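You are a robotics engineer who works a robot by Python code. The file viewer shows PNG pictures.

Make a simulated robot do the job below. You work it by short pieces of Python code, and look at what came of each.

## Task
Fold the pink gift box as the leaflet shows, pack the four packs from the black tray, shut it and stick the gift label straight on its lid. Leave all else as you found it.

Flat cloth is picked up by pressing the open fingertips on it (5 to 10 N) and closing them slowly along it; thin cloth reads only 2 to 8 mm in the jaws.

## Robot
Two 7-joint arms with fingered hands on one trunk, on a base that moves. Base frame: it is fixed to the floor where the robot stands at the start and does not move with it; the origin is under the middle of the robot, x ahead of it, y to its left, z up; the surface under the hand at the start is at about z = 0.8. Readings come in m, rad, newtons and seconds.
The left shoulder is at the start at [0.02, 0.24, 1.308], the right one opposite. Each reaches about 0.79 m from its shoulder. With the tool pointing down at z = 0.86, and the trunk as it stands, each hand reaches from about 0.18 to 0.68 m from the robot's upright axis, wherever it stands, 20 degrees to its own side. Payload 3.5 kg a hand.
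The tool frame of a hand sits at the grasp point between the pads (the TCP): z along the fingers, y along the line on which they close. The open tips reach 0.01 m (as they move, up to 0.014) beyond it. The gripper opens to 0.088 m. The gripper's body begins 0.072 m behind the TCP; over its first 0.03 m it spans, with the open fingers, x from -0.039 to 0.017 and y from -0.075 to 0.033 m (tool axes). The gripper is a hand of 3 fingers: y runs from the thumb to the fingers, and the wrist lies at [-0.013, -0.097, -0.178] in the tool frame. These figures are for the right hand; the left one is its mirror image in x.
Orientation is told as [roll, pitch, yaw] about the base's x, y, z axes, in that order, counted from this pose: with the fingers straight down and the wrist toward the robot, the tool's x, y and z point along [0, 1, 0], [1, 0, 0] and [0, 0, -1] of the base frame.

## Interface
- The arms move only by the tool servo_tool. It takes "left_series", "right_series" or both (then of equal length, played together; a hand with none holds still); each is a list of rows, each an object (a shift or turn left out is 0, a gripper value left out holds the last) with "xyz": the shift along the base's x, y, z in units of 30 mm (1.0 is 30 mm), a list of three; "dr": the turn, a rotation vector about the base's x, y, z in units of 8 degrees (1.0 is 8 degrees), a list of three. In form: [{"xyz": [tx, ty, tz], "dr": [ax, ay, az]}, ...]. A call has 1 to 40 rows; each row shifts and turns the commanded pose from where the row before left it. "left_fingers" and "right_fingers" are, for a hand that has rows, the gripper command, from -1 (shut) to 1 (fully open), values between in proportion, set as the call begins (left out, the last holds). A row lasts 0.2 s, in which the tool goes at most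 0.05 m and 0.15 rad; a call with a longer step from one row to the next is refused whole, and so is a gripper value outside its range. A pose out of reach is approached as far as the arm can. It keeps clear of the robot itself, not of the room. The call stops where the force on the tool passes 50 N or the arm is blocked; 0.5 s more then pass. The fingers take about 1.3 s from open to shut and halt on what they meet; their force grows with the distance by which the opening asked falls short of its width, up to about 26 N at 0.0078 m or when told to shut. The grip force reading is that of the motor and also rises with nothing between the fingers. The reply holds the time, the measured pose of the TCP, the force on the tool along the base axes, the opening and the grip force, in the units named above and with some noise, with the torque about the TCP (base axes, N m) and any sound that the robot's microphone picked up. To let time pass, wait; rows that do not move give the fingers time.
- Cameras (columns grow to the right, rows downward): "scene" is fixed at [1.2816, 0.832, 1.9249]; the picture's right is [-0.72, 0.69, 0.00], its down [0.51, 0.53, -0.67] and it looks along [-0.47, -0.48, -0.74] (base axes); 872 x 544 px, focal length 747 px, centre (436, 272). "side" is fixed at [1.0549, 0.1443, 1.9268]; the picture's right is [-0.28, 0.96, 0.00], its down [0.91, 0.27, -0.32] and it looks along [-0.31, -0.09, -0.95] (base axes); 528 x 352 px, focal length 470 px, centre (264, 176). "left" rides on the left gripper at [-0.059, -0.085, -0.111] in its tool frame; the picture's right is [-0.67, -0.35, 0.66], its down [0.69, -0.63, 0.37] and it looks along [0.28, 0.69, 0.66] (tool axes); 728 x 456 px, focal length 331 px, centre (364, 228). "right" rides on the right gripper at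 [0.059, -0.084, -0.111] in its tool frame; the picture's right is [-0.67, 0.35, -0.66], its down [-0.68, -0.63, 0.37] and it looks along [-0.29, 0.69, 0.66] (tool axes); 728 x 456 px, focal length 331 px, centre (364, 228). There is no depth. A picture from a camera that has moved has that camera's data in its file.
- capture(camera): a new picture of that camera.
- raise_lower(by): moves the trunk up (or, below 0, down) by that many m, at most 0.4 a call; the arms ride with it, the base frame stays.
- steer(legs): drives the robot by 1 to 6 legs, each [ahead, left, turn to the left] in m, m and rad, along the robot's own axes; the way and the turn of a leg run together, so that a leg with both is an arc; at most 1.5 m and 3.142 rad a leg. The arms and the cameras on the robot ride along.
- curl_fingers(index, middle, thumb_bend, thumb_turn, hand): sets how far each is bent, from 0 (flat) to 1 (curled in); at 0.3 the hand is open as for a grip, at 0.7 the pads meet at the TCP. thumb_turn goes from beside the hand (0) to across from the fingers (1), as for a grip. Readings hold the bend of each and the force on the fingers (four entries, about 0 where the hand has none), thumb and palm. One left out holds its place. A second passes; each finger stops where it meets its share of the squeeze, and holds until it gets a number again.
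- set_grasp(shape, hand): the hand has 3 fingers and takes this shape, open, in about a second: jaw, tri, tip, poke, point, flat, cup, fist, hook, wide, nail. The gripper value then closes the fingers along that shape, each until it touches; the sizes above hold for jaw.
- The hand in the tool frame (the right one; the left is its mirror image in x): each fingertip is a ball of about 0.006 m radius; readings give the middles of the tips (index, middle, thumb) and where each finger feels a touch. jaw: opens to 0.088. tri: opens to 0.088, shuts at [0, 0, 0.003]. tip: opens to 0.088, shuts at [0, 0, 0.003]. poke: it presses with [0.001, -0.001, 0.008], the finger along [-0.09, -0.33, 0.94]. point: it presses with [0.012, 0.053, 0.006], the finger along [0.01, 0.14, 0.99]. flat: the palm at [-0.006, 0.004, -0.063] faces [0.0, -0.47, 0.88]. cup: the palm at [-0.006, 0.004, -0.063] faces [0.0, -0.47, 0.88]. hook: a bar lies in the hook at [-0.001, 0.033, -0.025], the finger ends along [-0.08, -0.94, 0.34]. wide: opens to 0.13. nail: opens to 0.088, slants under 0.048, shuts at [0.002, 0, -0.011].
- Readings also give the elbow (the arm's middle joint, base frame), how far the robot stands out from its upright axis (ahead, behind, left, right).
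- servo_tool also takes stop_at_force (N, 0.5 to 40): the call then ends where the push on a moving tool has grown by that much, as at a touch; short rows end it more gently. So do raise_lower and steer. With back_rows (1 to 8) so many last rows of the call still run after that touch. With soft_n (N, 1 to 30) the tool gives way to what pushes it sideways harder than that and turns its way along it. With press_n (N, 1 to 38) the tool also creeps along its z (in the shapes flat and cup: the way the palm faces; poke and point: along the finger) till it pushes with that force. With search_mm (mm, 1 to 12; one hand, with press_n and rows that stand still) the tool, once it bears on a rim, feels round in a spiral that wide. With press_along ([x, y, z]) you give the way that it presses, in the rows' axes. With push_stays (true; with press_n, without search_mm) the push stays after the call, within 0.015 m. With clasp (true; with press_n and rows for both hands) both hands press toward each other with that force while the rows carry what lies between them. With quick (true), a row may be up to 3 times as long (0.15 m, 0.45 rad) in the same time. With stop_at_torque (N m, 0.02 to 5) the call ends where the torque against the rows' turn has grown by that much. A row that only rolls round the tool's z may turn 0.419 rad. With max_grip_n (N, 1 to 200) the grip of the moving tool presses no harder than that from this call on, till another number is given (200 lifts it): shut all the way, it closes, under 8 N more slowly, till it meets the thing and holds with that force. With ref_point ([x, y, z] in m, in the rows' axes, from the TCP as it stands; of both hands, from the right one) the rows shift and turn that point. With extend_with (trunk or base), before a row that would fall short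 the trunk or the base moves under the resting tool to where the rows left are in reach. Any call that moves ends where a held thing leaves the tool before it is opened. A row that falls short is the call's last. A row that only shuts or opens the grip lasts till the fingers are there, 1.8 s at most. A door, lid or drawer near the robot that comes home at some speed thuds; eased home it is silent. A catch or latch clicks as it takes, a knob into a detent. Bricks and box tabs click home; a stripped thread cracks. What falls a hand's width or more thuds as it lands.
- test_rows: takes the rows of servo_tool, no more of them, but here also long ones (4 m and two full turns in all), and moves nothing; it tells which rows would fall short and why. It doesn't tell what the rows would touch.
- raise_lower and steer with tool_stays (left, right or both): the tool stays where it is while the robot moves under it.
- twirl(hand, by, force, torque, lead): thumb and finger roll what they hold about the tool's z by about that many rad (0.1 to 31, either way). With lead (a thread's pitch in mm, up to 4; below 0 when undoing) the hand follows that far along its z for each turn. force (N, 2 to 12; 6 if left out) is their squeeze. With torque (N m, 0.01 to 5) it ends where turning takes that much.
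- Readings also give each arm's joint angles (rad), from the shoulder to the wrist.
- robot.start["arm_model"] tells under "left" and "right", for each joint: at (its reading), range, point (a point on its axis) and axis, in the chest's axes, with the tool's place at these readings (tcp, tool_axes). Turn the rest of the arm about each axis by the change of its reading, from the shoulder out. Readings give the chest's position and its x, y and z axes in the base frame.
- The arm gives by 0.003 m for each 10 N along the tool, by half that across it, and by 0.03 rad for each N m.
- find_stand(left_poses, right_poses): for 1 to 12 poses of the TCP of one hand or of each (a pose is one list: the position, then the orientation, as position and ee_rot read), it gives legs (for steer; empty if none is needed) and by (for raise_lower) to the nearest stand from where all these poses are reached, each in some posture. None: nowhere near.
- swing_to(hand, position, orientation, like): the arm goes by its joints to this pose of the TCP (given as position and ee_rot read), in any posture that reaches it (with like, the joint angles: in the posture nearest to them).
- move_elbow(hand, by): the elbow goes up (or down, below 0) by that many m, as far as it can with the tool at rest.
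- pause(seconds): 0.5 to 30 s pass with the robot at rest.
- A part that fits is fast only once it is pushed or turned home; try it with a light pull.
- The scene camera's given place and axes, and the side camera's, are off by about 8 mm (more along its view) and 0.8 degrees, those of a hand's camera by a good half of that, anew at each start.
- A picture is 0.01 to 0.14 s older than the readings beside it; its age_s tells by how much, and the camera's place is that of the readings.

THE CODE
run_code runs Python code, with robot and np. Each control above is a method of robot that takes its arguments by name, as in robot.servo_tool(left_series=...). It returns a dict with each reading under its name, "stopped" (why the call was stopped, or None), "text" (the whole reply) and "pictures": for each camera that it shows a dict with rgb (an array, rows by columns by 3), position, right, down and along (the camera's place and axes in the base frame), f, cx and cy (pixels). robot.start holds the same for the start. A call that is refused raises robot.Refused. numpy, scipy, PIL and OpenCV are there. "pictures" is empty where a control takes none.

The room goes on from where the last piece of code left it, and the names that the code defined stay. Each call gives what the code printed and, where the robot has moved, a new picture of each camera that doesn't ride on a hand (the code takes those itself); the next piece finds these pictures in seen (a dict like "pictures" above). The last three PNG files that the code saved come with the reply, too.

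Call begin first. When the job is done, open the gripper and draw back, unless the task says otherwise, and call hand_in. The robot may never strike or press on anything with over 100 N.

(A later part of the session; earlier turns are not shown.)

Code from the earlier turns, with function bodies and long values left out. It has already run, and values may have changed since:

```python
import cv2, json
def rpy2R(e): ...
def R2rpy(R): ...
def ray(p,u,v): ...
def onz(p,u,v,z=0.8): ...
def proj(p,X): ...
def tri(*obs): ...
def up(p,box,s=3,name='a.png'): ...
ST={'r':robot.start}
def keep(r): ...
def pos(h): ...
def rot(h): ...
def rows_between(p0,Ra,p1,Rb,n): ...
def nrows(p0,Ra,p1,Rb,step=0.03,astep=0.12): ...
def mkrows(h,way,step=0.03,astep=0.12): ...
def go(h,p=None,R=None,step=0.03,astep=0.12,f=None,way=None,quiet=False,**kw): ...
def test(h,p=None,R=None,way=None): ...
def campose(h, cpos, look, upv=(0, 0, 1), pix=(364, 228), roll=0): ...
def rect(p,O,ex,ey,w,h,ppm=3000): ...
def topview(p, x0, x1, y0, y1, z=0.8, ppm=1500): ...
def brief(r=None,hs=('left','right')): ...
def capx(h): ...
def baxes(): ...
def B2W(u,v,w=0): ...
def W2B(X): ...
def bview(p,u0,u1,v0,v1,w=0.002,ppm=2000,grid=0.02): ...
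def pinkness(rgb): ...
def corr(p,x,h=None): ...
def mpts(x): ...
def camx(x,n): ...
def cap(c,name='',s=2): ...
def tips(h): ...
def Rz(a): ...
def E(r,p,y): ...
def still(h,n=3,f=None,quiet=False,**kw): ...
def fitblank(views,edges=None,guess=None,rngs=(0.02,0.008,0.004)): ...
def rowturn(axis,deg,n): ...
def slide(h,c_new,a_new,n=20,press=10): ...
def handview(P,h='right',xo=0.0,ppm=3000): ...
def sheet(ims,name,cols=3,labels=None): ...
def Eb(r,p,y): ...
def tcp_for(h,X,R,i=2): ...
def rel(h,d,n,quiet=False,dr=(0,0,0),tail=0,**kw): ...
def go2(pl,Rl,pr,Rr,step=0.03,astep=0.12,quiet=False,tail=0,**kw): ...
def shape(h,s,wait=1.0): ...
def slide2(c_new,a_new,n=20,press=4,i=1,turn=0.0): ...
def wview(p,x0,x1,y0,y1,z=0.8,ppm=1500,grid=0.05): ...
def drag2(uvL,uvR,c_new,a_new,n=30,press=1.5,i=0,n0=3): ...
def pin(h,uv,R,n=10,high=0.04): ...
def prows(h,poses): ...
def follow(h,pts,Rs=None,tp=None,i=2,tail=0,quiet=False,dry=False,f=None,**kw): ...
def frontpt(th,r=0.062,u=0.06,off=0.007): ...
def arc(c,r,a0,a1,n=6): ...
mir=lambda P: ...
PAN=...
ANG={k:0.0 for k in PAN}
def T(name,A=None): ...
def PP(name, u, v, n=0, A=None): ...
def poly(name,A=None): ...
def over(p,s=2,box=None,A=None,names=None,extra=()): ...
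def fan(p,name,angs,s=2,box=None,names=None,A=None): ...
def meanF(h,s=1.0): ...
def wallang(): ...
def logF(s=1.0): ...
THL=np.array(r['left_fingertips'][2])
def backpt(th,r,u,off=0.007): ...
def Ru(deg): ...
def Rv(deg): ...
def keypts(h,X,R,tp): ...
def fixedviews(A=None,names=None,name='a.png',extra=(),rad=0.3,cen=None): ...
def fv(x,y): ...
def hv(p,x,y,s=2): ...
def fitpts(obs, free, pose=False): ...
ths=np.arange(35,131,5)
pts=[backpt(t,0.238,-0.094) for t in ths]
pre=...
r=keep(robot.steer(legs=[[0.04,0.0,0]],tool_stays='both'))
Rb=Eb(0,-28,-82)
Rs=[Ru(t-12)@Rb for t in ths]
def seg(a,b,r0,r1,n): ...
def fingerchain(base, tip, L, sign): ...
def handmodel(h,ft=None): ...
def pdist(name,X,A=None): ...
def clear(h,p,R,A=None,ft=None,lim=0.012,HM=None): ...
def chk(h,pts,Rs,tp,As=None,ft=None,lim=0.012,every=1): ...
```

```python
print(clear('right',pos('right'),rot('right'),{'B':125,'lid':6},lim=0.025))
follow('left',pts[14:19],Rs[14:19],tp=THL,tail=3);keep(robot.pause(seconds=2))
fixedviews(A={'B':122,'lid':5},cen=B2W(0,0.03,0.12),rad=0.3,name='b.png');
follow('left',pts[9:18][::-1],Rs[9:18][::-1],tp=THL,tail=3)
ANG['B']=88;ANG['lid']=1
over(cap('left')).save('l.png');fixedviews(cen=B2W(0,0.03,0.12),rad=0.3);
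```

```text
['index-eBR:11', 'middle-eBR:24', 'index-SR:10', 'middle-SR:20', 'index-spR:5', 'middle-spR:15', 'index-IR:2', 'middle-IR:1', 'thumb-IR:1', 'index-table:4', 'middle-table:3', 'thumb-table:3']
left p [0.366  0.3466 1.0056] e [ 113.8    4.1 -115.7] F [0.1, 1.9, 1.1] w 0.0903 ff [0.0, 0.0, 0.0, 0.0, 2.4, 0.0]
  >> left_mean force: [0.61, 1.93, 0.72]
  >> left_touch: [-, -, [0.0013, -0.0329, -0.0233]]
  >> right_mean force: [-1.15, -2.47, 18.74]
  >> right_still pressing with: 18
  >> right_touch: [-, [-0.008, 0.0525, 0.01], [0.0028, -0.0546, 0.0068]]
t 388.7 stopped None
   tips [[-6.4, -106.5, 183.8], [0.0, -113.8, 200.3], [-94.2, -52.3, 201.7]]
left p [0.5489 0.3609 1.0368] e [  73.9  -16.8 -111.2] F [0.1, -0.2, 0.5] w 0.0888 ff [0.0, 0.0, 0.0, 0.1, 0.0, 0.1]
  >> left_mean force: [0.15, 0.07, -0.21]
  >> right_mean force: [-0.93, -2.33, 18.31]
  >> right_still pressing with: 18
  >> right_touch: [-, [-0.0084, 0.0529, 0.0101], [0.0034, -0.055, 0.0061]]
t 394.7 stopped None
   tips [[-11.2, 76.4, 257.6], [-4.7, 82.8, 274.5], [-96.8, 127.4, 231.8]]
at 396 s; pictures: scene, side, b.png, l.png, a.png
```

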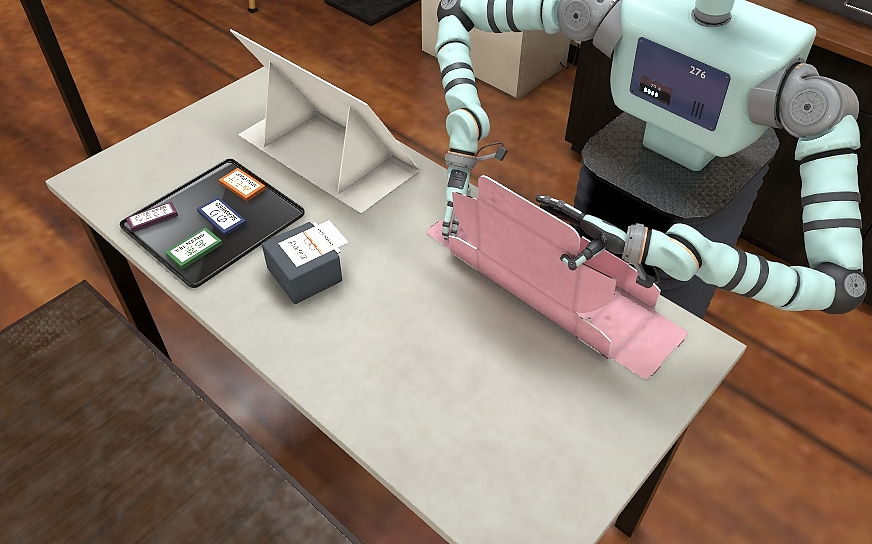

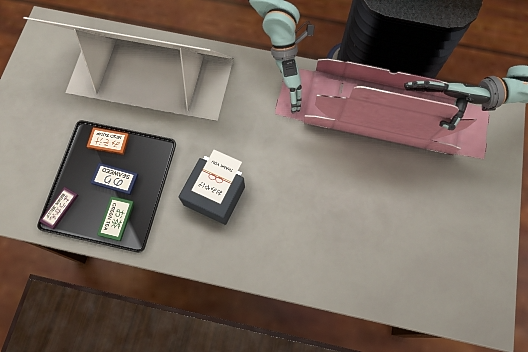

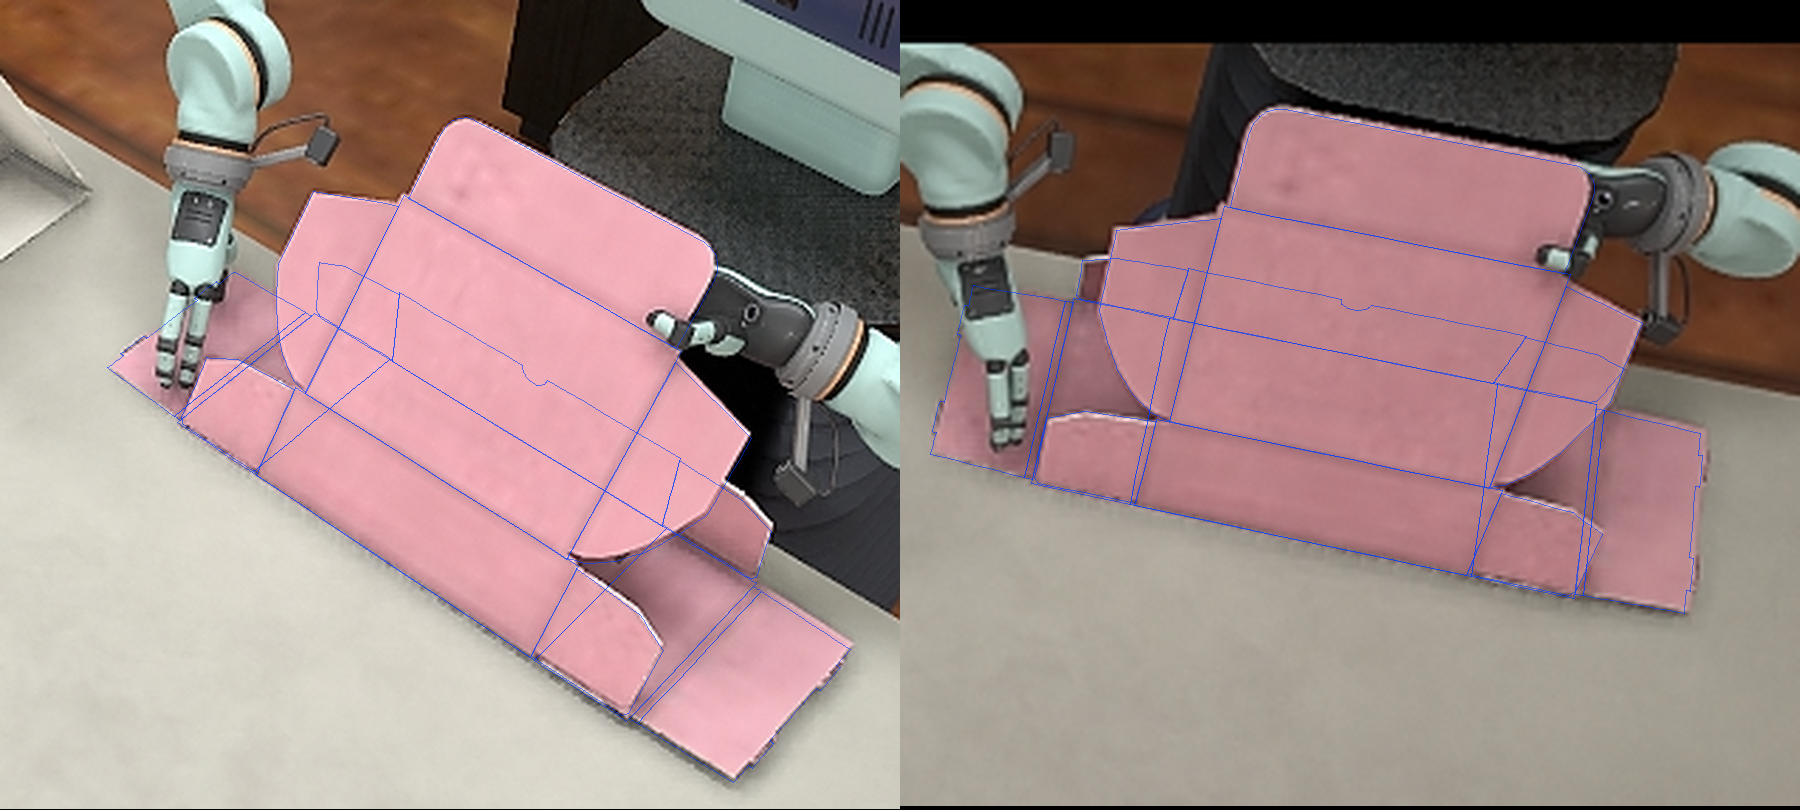

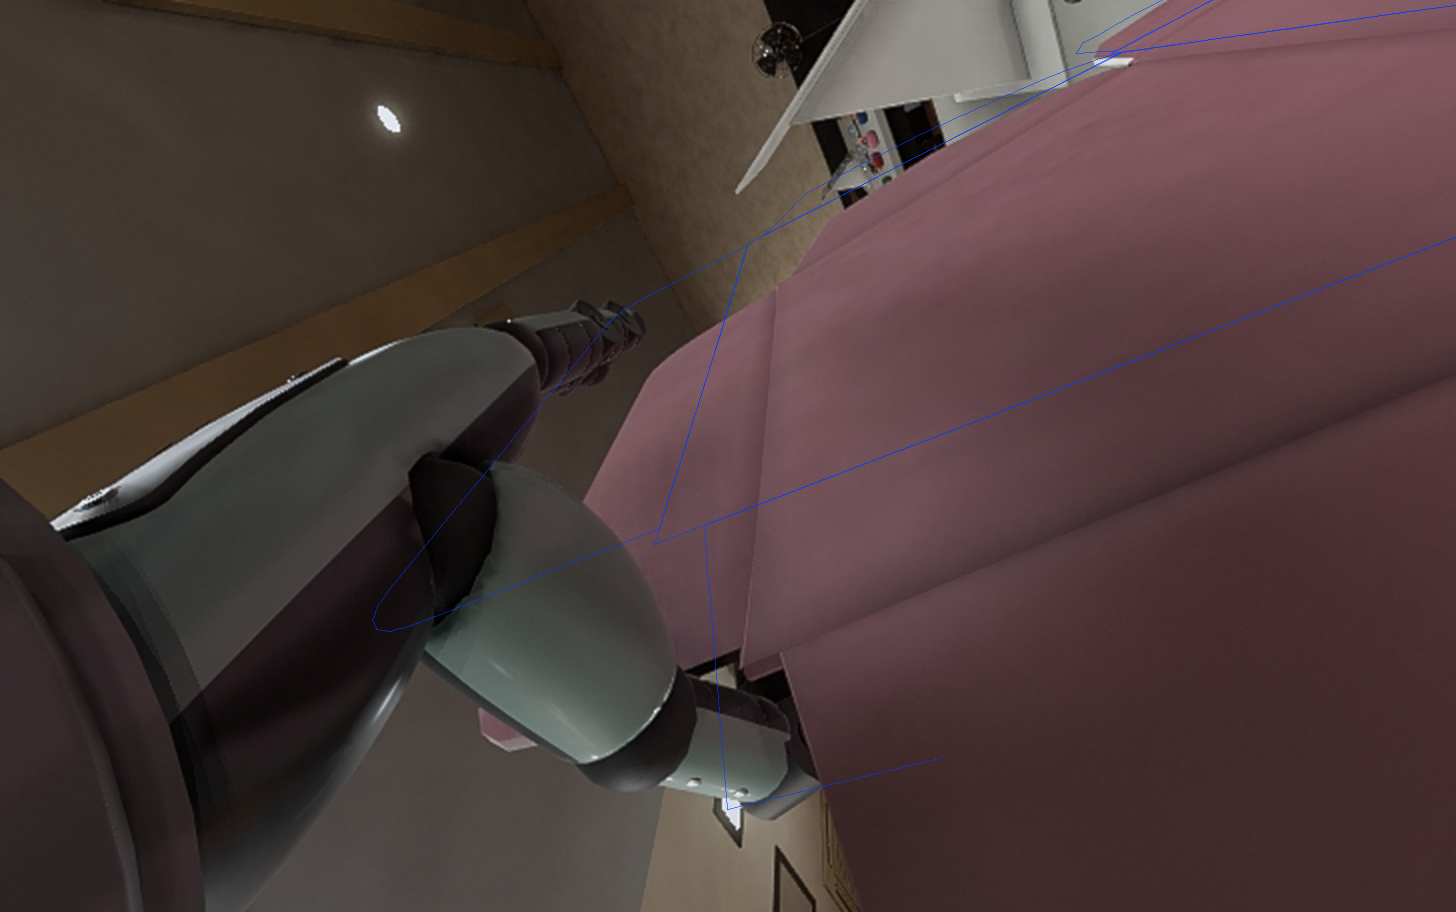

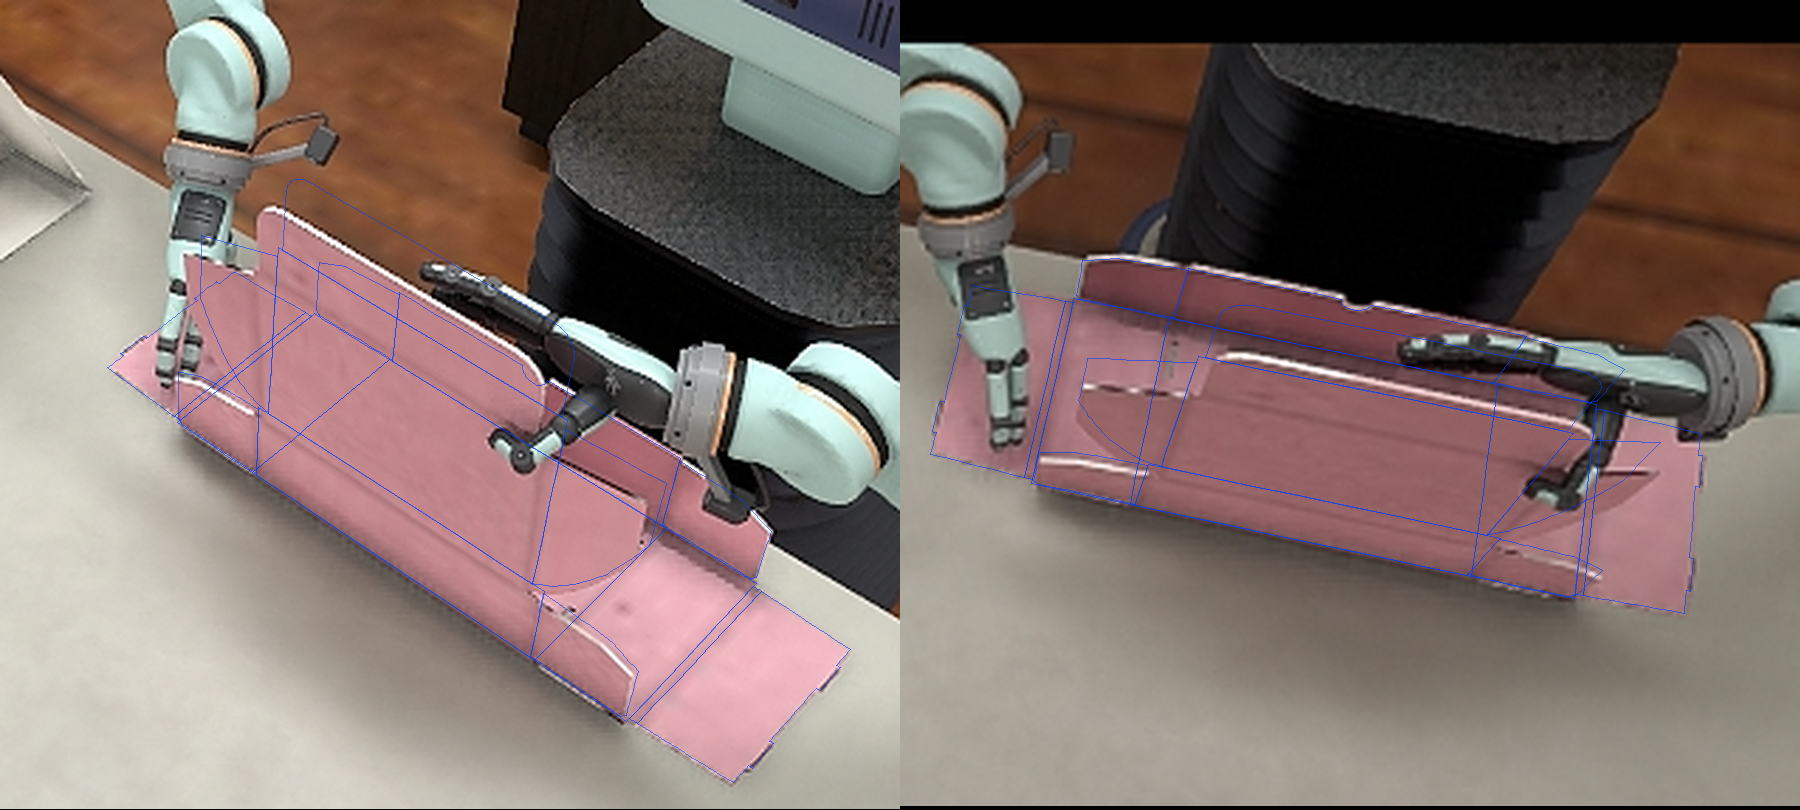

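```python
ths=np.arange(80,141,5)
pts=[backpt(t,0.238,-0.097) for t in ths];Rs=[Ru(min(t-12,68+(t-80)*0.7))@Rb for t in ths]
chk('left',pts,Rs,THL,[{'B':t-4,'lid':5} for t in ths],lim=0.02,every=3)
print(clear('right',pos('right'),rot('right'),{'B':138,'lid':6},lim=0.025))
follow('left',pts,Rs,tp=THL,dry=True)
```

```text
0 ['thumb-lid:-1', 'thumb-tuck:-5', 'thumbbase-fL:15', 'thumb-fL:7']
3 ['thumb-lid:-0', 'thumb-tuck:-5', 'thumbbase-fL:17', 'thumb-fL:8']
6 ['thumb-lid:-0', 'thumb-tuck:-5', 'thumbbase-fL:19', 'thumb-fL:8']
9 ['thumb-lid:0', 'thumb-tuck:-5', 'thumb-fL:8']
12 ['thumb-lid:0', 'thumb-tuck:-5', 'thumb-fL:8']
['index-eBR:9', 'middle-eBR:22', 'index-SR:10', 'middle-SR:21', 'index-spR:5', 'middle-spR:16', 'index-IR:2', 'middle-IR:2', 'thumb-IR:1', 'index-table:4', 'middle-table:4', 'thumb-table:3']
13 every row is in reach
at 398 s; pictures: scene, side
```

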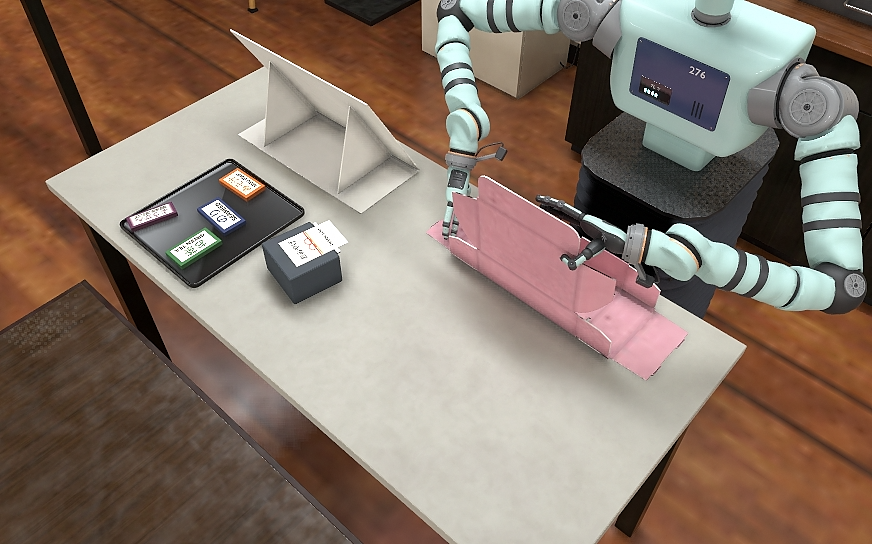

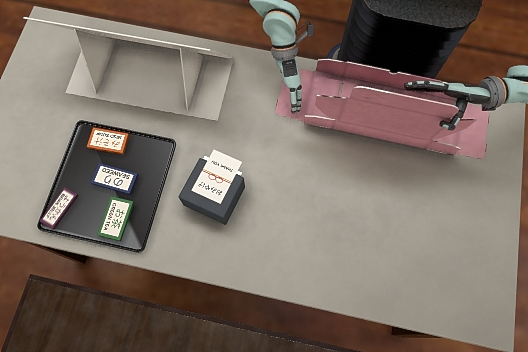

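```python
follow('left',pts,Rs,tp=THL,tail=3);keep(robot.pause(seconds=4))
fixedviews(A={'B':136,'lid':5},cen=B2W(0,0.0,0.12),rad=0.3,name='b.png');
follow('left',pts[:-1][::-1],Rs[:-1][::-1],tp=THL,tail=3)
ANG['B']=88;ANG['lid']=1
fixedviews(cen=B2W(0,0.03,0.12),rad=0.3);
```

```text
left p [0.3212 0.3488 0.9606] e [ 111.4    2.3 -116.1] F [0.7, 1.1, 0.9] w 0.0897 ff [0.0, 0.1, 0.0, 0.0, 1.3, 0.0]
  >> left_mean force: [0.72, 0.53, 0.21]
  >> left_touch: [-, -, [-0.0002, -0.032, -0.0223]]
  >> right_mean force: [-1.51, -2.1, 18.27]
  >> right_still pressing with: 18
  >> right_touch: [-, [-0.0071, 0.0522, 0.0097], [0.0031, -0.0539, 0.0063]]
t 403.3 stopped None
   tips [[-11.1, -152.5, 141.9], [-4.8, -158.9, 158.9], [-97.9, -97.6, 157.7]]
left p [0.5489 0.3617 1.0416] e [  73.6  -16.7 -110.8] F [0.2, -0.2, -0.6] w 0.0889 ff [0.0, 0.1, 0.0, 0.0, 0.1, 0.0]
  >> left_mean force: [0.15, -0.35, -0.24]
  >> right_mean force: [-2.06, -2.57, 18.96]
  >> right_still pressing with: 18
  >> right_touch: [-, [-0.0079, 0.0517, 0.0096], [0.0026, -0.0535, 0.0057]]
t 411.6 stopped None
   tips [[-11.7, 76.8, 262.4], [-5.2, 83.3, 279.3], [-98.2, 127.4, 237.8]]
at 412 s; pictures: scene, side, b.png, a.png
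```

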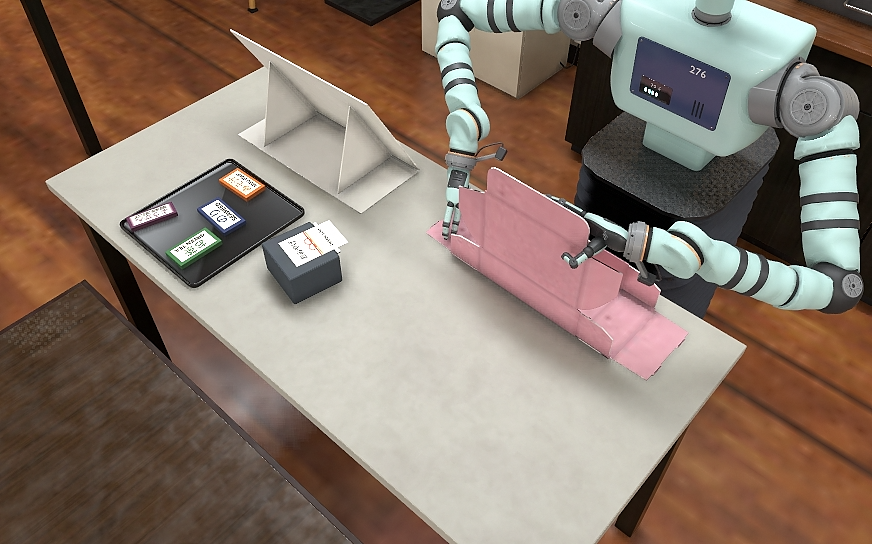

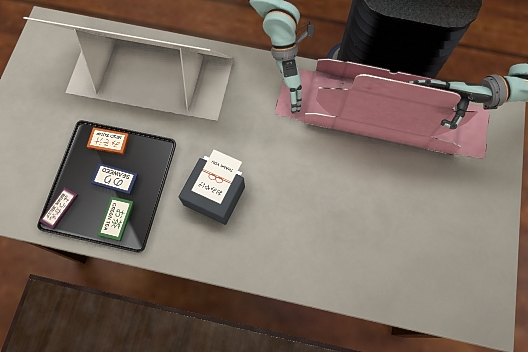

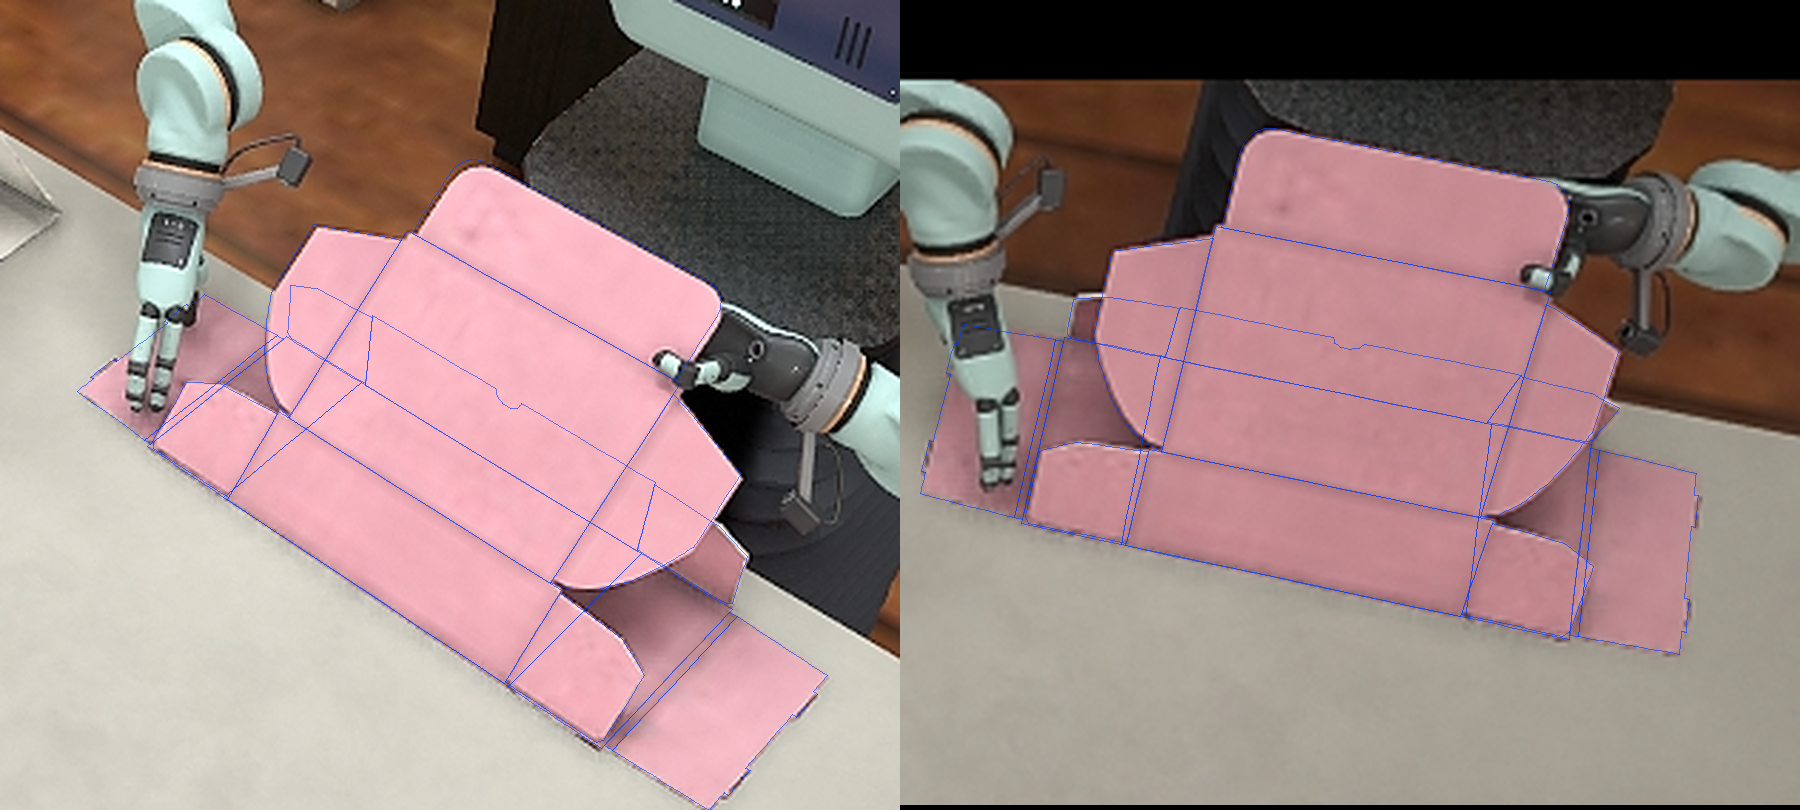

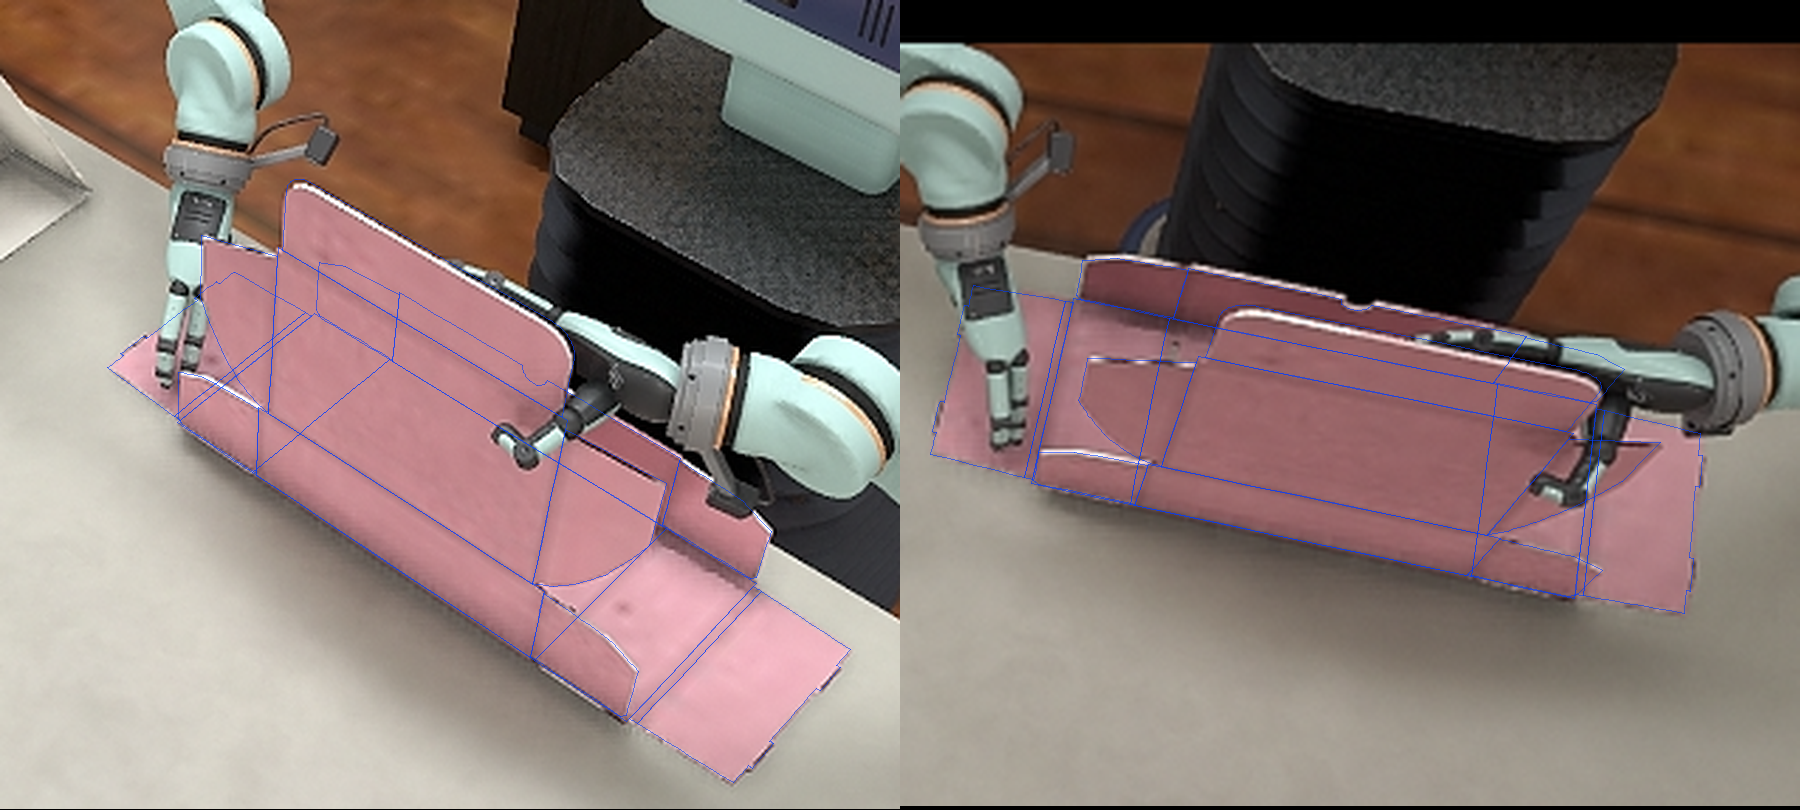

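```python
follow('left',[backpt(85,0.242,-0.10),backpt(85,0.245,-0.14),backpt(85,0.26,-0.20),backpt(85,0.27,-0.27)],Rs[0],tp=THL,quiet=True)
go('left',B2W(-0.24,0.06,0.29),Eb(0,-20,-80))
keep(robot.set_grasp(shape='jaw',hand='left'));still('left',6,f=-0.15)
ft=np.array(ST['r']['left_fingertips']);print(ft)
ANG['B']=88;ANG['lid']=0.5
IDX=ft[0]
# index stays behind the flap near its crease; hand yaws about it
P0=PP('lid',-118,268,-8)
for yaw in (-50,-60,-70,-80,-90,-100,-110):
    R=Eb(0,-8,yaw);p=P0-R@IDX
    print(yaw,np.round(W2B(p+ft@R.T)*1000).tolist(),clear('left',p,R,{'fL':min(20,yaw+82)},lim=0.008))
```

```text
left p [0.4735 0.5221 1.0909] e [  0.1 -20.2 -77. ] F [-0.3, -1.0, 0.5] w 0.0888 ff [0.0, 0.0, 0.1, 0.0, 0.0, 0.1]
  >> right_still pressing with: 18
  >> right_touch: [-, [-0.0073, 0.054, 0.01], [0.003, -0.0535, 0.0061]]
t 418.5 stopped None
left p [0.4731 0.522  1.0908] e [  0.2 -20.3 -77.1] F [-0.7, 0.2, -0.2] w 0.0368 ff [0.0, 0.0, 0.1, 0.0, 0.1, 0.1]
  >> left_mean force: [-0.09, 0.04, 0.19]
  >> right_mean force: [-1.74, -2.62, 18.47]
  >> right_still pressing with: 18
  >> right_touch: [-, [-0.0082, 0.052, 0.0105], [0.0036, -0.0542, 0.006]]
t 421.9 stopped None
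[[-0.004   0.0241  0.003 ]
 [ 0.0089  0.0244  0.0029]
 [ 0.0004 -0.0251  0.0029]]
-50 [[-118.0, 93.0, 189.0], [-126.0, 103.0, 189.0], [-158.0, 65.0, 182.0]] ['index-lid:1', 'index-tuck:3', 'index-fL:3', 'thumb-fL:-4']
-60 [[-118.0, 93.0, 189.0], [-124.0, 104.0, 189.0], [-162.0, 73.0, 182.0]] ['index-lid:1', 'index-tuck:2', 'index-fL:3', 'thumb-fL:-5']
-70 [[-118.0, 93.0, 189.0], [-122.0, 105.0, 189.0], [-165.0, 81.0, 182.0]] ['index-lid:0', 'index-tuck:1', 'index-fL:1', 'thumb-fL:-3']
-80 [[-118.0, 93.0, 189.0], [-120.0, 106.0, 189.0], [-167.0, 89.0, 182.0]] ['index-lid:-1', 'index-tuck:1', 'index-fL:0', 'thumb-fL:-4']
-90 [[-118.0, 93.0, 189.0], [-118.0, 106.0, 189.0], [-167.0, 97.0, 182.0]] ['index-lid:-2', 'index-tuck:0', 'index-fL:-1', 'thumb-fL:-5']
-100 [[-118.0, 93.0, 189.0], [-115.0, 106.0, 189.0], [-165.0, 106.0, 182.0]] ['index-lid:-3', 'index-tuck:-1', 'index-fL:-2', 'thumb-fL:-6']
-110 [[-118.0, 93.0, 189.0], [-113.0, 105.0, 189.0], [-162.0, 114.0, 182.0]] ['index-lid:-4', 'index-tuck:-1', 'index-fL:-4', 'thumb-fL:-7']
at 422 s; pictures: scene, side
```

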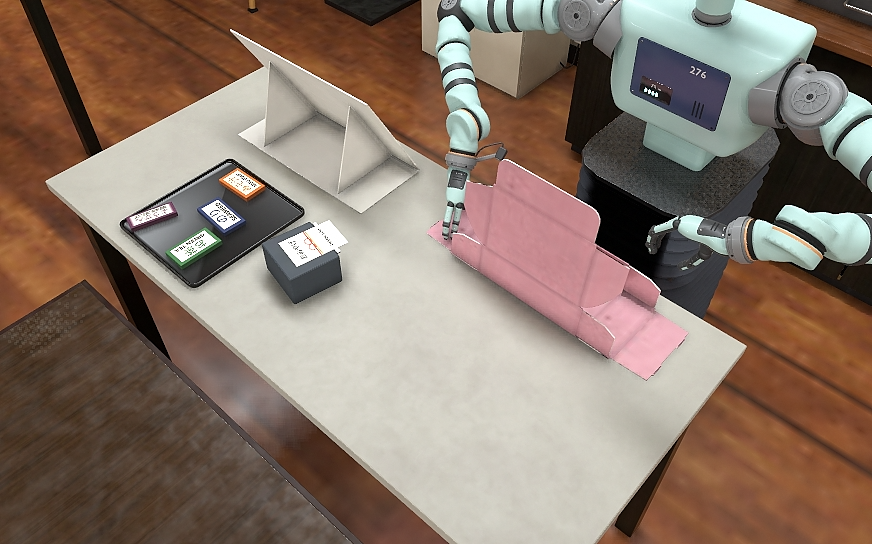

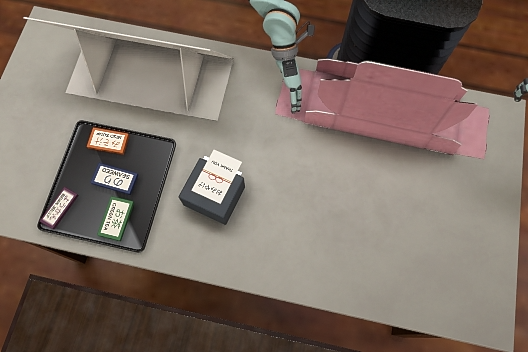

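```python
Ri=Eb(0,-8,-35)
Pi=PP('lid',-121,268,-13)
ins=[Pi+[0,0,0.06],Pi+[0,0,0.03],Pi]
chk('left',ins,Ri,IDX,lim=0.012)
yaws=np.arange(-40,-101,-5);tw=[Pi+(P0-Pi)*min(1,(k+1)/4) for k in range(len(yaws))];Rt=[Eb(0,-8,y) for y in yaws]
if follow('left',ins+tw,[Ri]*3+Rt,tp=IDX,dry=True):
    follow('left',ins[:1],Ri,tp=IDX,quiet=True);follow('left',list(np.linspace(ins[0],ins[2],6))[1:],Ri,tp=IDX,tail=1)
    follow('left',tw,Rt,tp=IDX,tail=3)
fixedviews(A={'fL':-15},cen=B2W(-0.1,0.08,0.15),rad=0.2);
```

```text
0 ['index-tuck:11']
1 ['index-lid:8', 'index-tuck:8', 'index-fL:8', 'thumb-fL:4']
2 ['index-lid:8', 'index-tuck:8', 'index-fL:8', 'thumb-fL:2']
21 every row is in reach
left p [0.4972 0.4239 0.9878] e [ -0.1  -7.8 -32. ] F [-0.1, -1.5, -0.5] w 0.0368 ff [0.0, 0.0, 0.0, 0.1, 0.1, 0.0]
  >> right_still pressing with: 18
  >> right_touch: [-, [-0.0079, 0.0527, 0.0094], [0.003, -0.0543, 0.0056]]
t 427.6 stopped None
   tips [[-121.6, 97.6, 188.1], [-132.0, 105.2, 188.2], [-153.7, 59.4, 181.4]]
left p [0.5183 0.4259 0.9888] e [  0.2  -8.6 -97.1] F [-0.4, 0.0, 0.7] w 0.0368 ff [0.0, 0.0, 0.1, 0.0, 0.0, 0.0]
  >> left_mean force: [0.22, -0.08, -0.01]
  >> right_mean force: [-0.27, -0.1, 17.57]
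  >> right_still pressing with: 18
  >> right_touch: [-, [-0.0075, 0.052, 0.0088], [0.0024, -0.054, 0.0056]]
t 431.2 stopped None
   tips [[-116.5, 93.0, 189.4], [-113.9, 105.6, 189.6], [-164.6, 106.0, 182.0]]
at 432 s; pictures: scene, side, a.png
```

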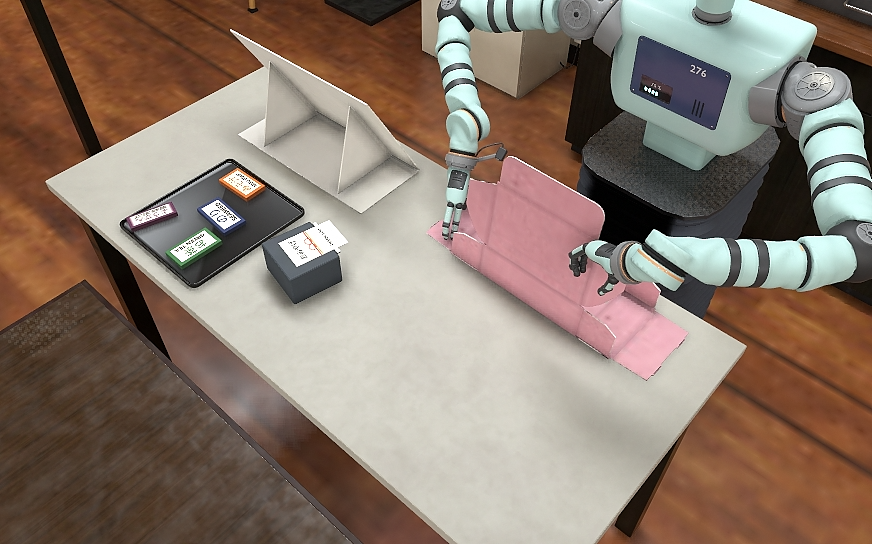

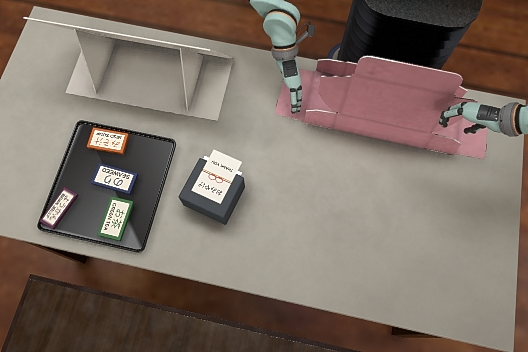

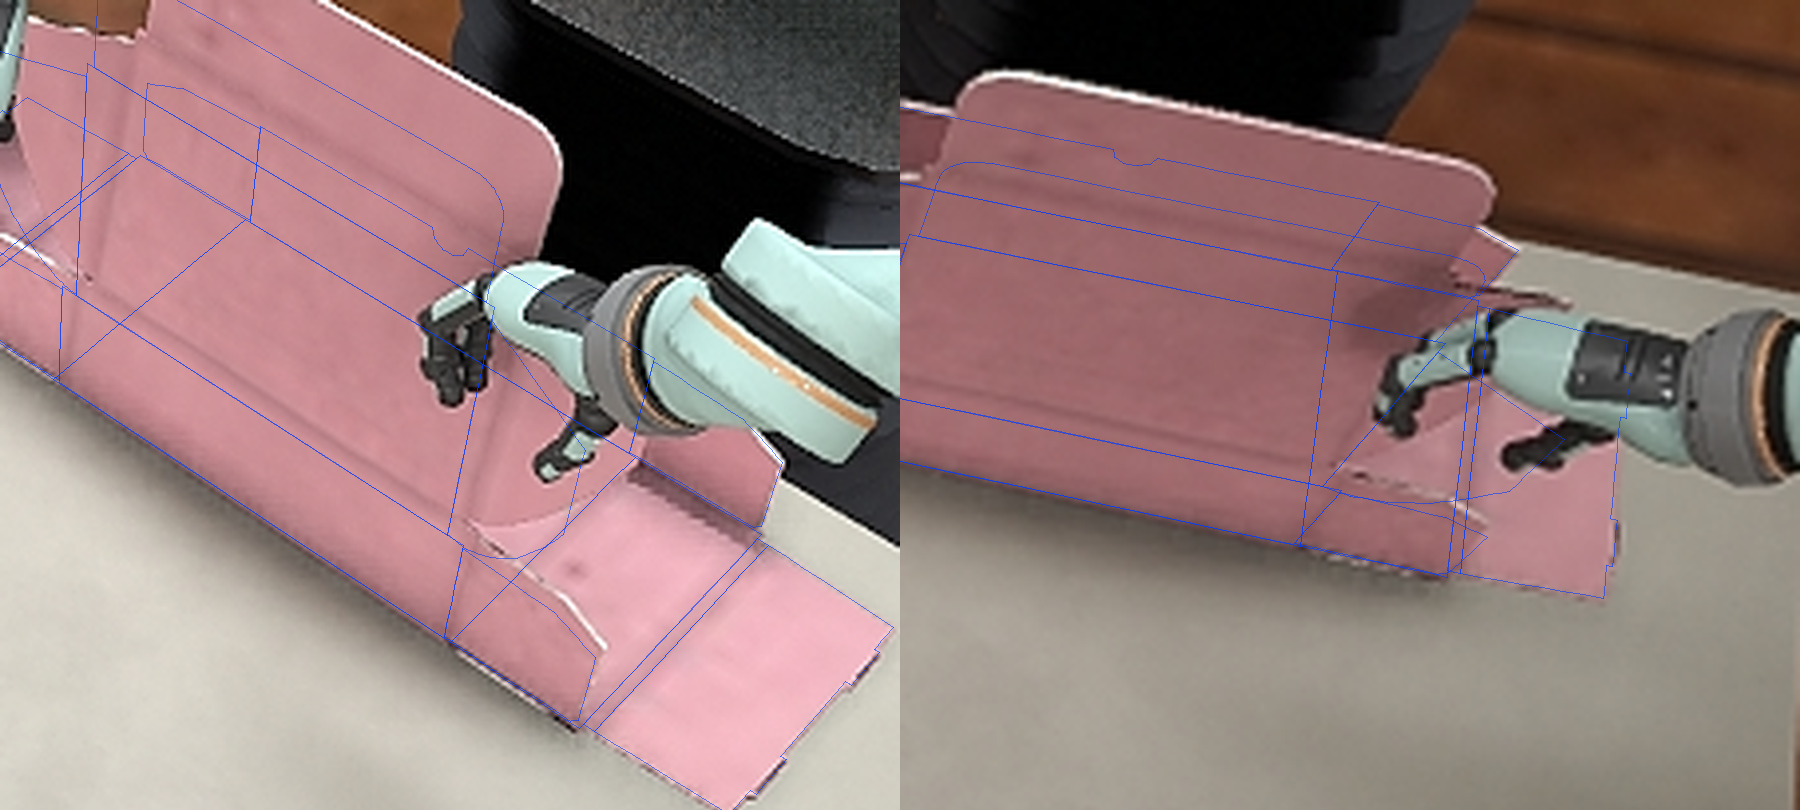

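```python
follow('left',[tips('left')[0]+[0,0.0,0.03],tips('left')[0]+[0,0.05,0.08],tips('left')[0]+[-0.03,0.13,0.09]],Eb(0,-8,-80),tp=IDX)
ANG['B']=96
fixedviews(cen=B2W(0,0.03,0.12),rad=0.3);
```

```text
left p [0.4824 0.5565 1.0778] e [ -0.1  -8.  -76.8] F [0.2, -0.1, -0.8] w 0.0369 ff [0.0, 0.0, 0.0, 0.0, 0.1, 0.0]
  >> right_still pressing with: 18
  >> right_touch: [-, [-0.0085, 0.0531, 0.0093], [0.0025, -0.054, 0.0061]]
t 435.7 stopped None
   tips [[-247.4, 72.5, 278.2], [-249.4, 85.3, 278.3], [-297.1, 68.1, 271.3]]
at 436 s; pictures: scene, side, a.png
```

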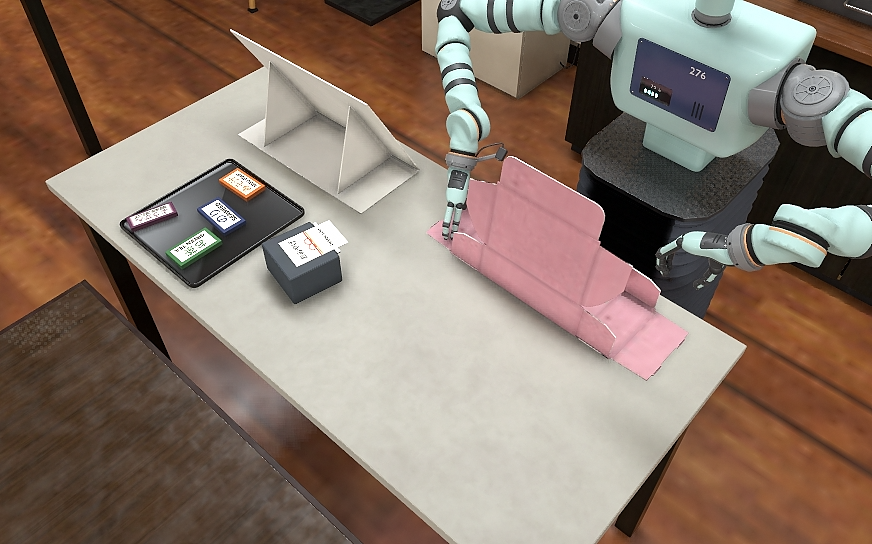

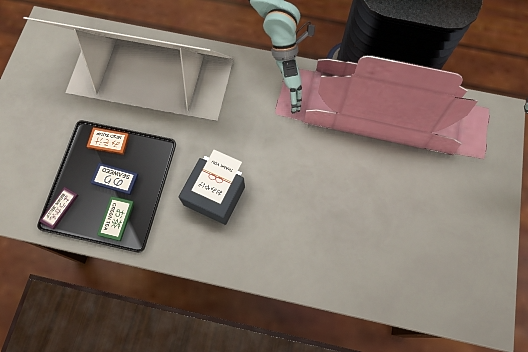

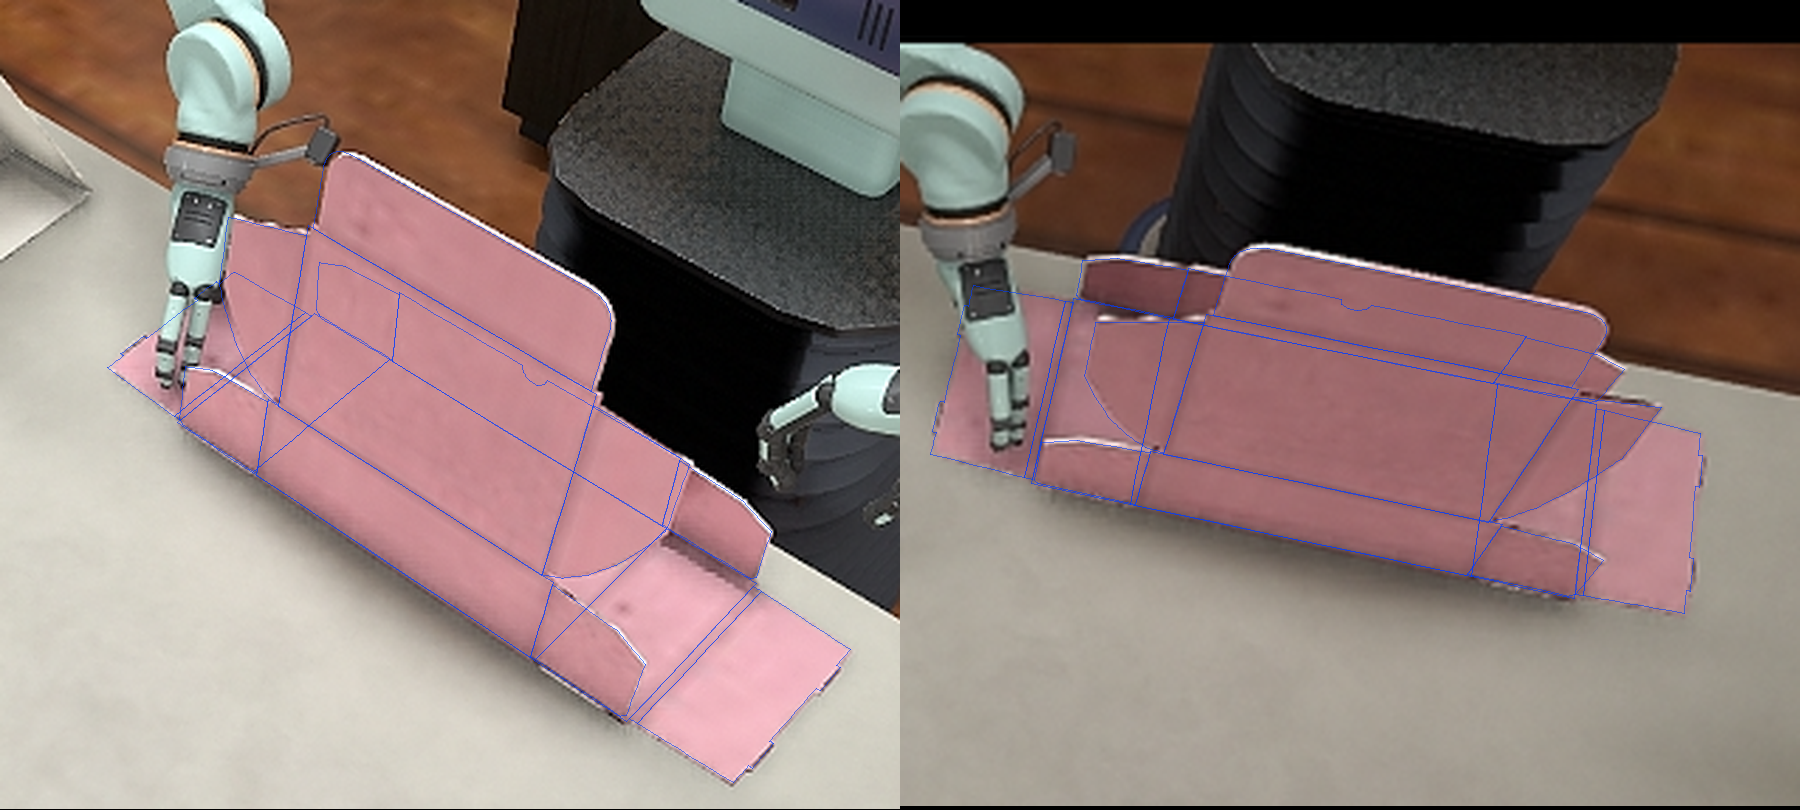

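```python
ANG['lid']=2
Pi=PP('lid',-121,268,-12);P0=PP('lid',-118,268,-9)
ins=[Pi+[0,0,0.06],Pi+[0,0,0.03],Pi];Ri=Eb(0,-8,-28)
chk('left',ins,Ri,IDX,lim=0.012)
yaws=np.arange(-35,-101,-5);tw=[Pi+(P0-Pi)*min(1,(k+1)/4) for k in range(len(yaws))];Rt=[Eb(0,-8,y) for y in yaws]
if follow('left',ins+tw,[Ri]*3+Rt,tp=IDX,dry=True):
    follow('left',ins[:1],Ri,tp=IDX,quiet=True,tail=1);follow('left',list(np.linspace(ins[0],ins[2],6))[1:],Ri,tp=IDX,tail=1)
    over(cap('left')).save('l.png')
    follow('left',tw,Rt,tp=IDX,tail=3)
fixedviews(A={'fL':-15},cen=B2W(-0.1,0.08,0.15),rad=0.2);
```

```text
0 []
1 ['index-lid:12', 'index-fL:11', 'thumb-fL:9']
2 ['index-lid:8', 'palm-tuck:12', 'index-fL:8', 'thumb-fL:9']
23 every row is in reach
left p [0.4642 0.4185 0.9875] e [  0.1  -8.1 -24.6] F [-0.1, 0.1, 0.0] w 0.0369 ff [0.0, 0.0, 0.0, 0.0, 0.1, 0.0]
  >> right_still pressing with: 18
  >> right_touch: [-, [-0.0085, 0.0531, 0.0091], [0.0027, -0.0516, 0.006]]
t 442.1 stopped None
   tips [[-120.3, 66.4, 187.9], [-131.6, 72.7, 188.1], [-147.3, 24.4, 181.0]]
left p [0.4921 0.4249 0.991 ] e [  0.   -8.6 -96.8] F [1.0, -1.2, 0.4] w 0.0373 ff [2.4, 0.1, 0.0, 0.0, 2.1, 0.0]
  >> left_mean force: [-0.1, -0.97, 0.02]
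  >> left_touch: [[-0.0115, 0.0317, -0.0077], -, [0.0052, -0.024, 0.0017]]
  >> right_mean force: [0.03, -0.03, 18.86]
  >> right_still pressing with: 18
  >> right_touch: [-, [-0.0077, 0.052, 0.0104], [0.0033, -0.0515, 0.0073]]
t 446.8 stopped None
   tips [[-116.2, 66.3, 190.3], [-114.3, 79.6, 191.8], [-165.5, 79.9, 185.2]]
at 447 s; pictures: scene, side, l.png, a.png
```

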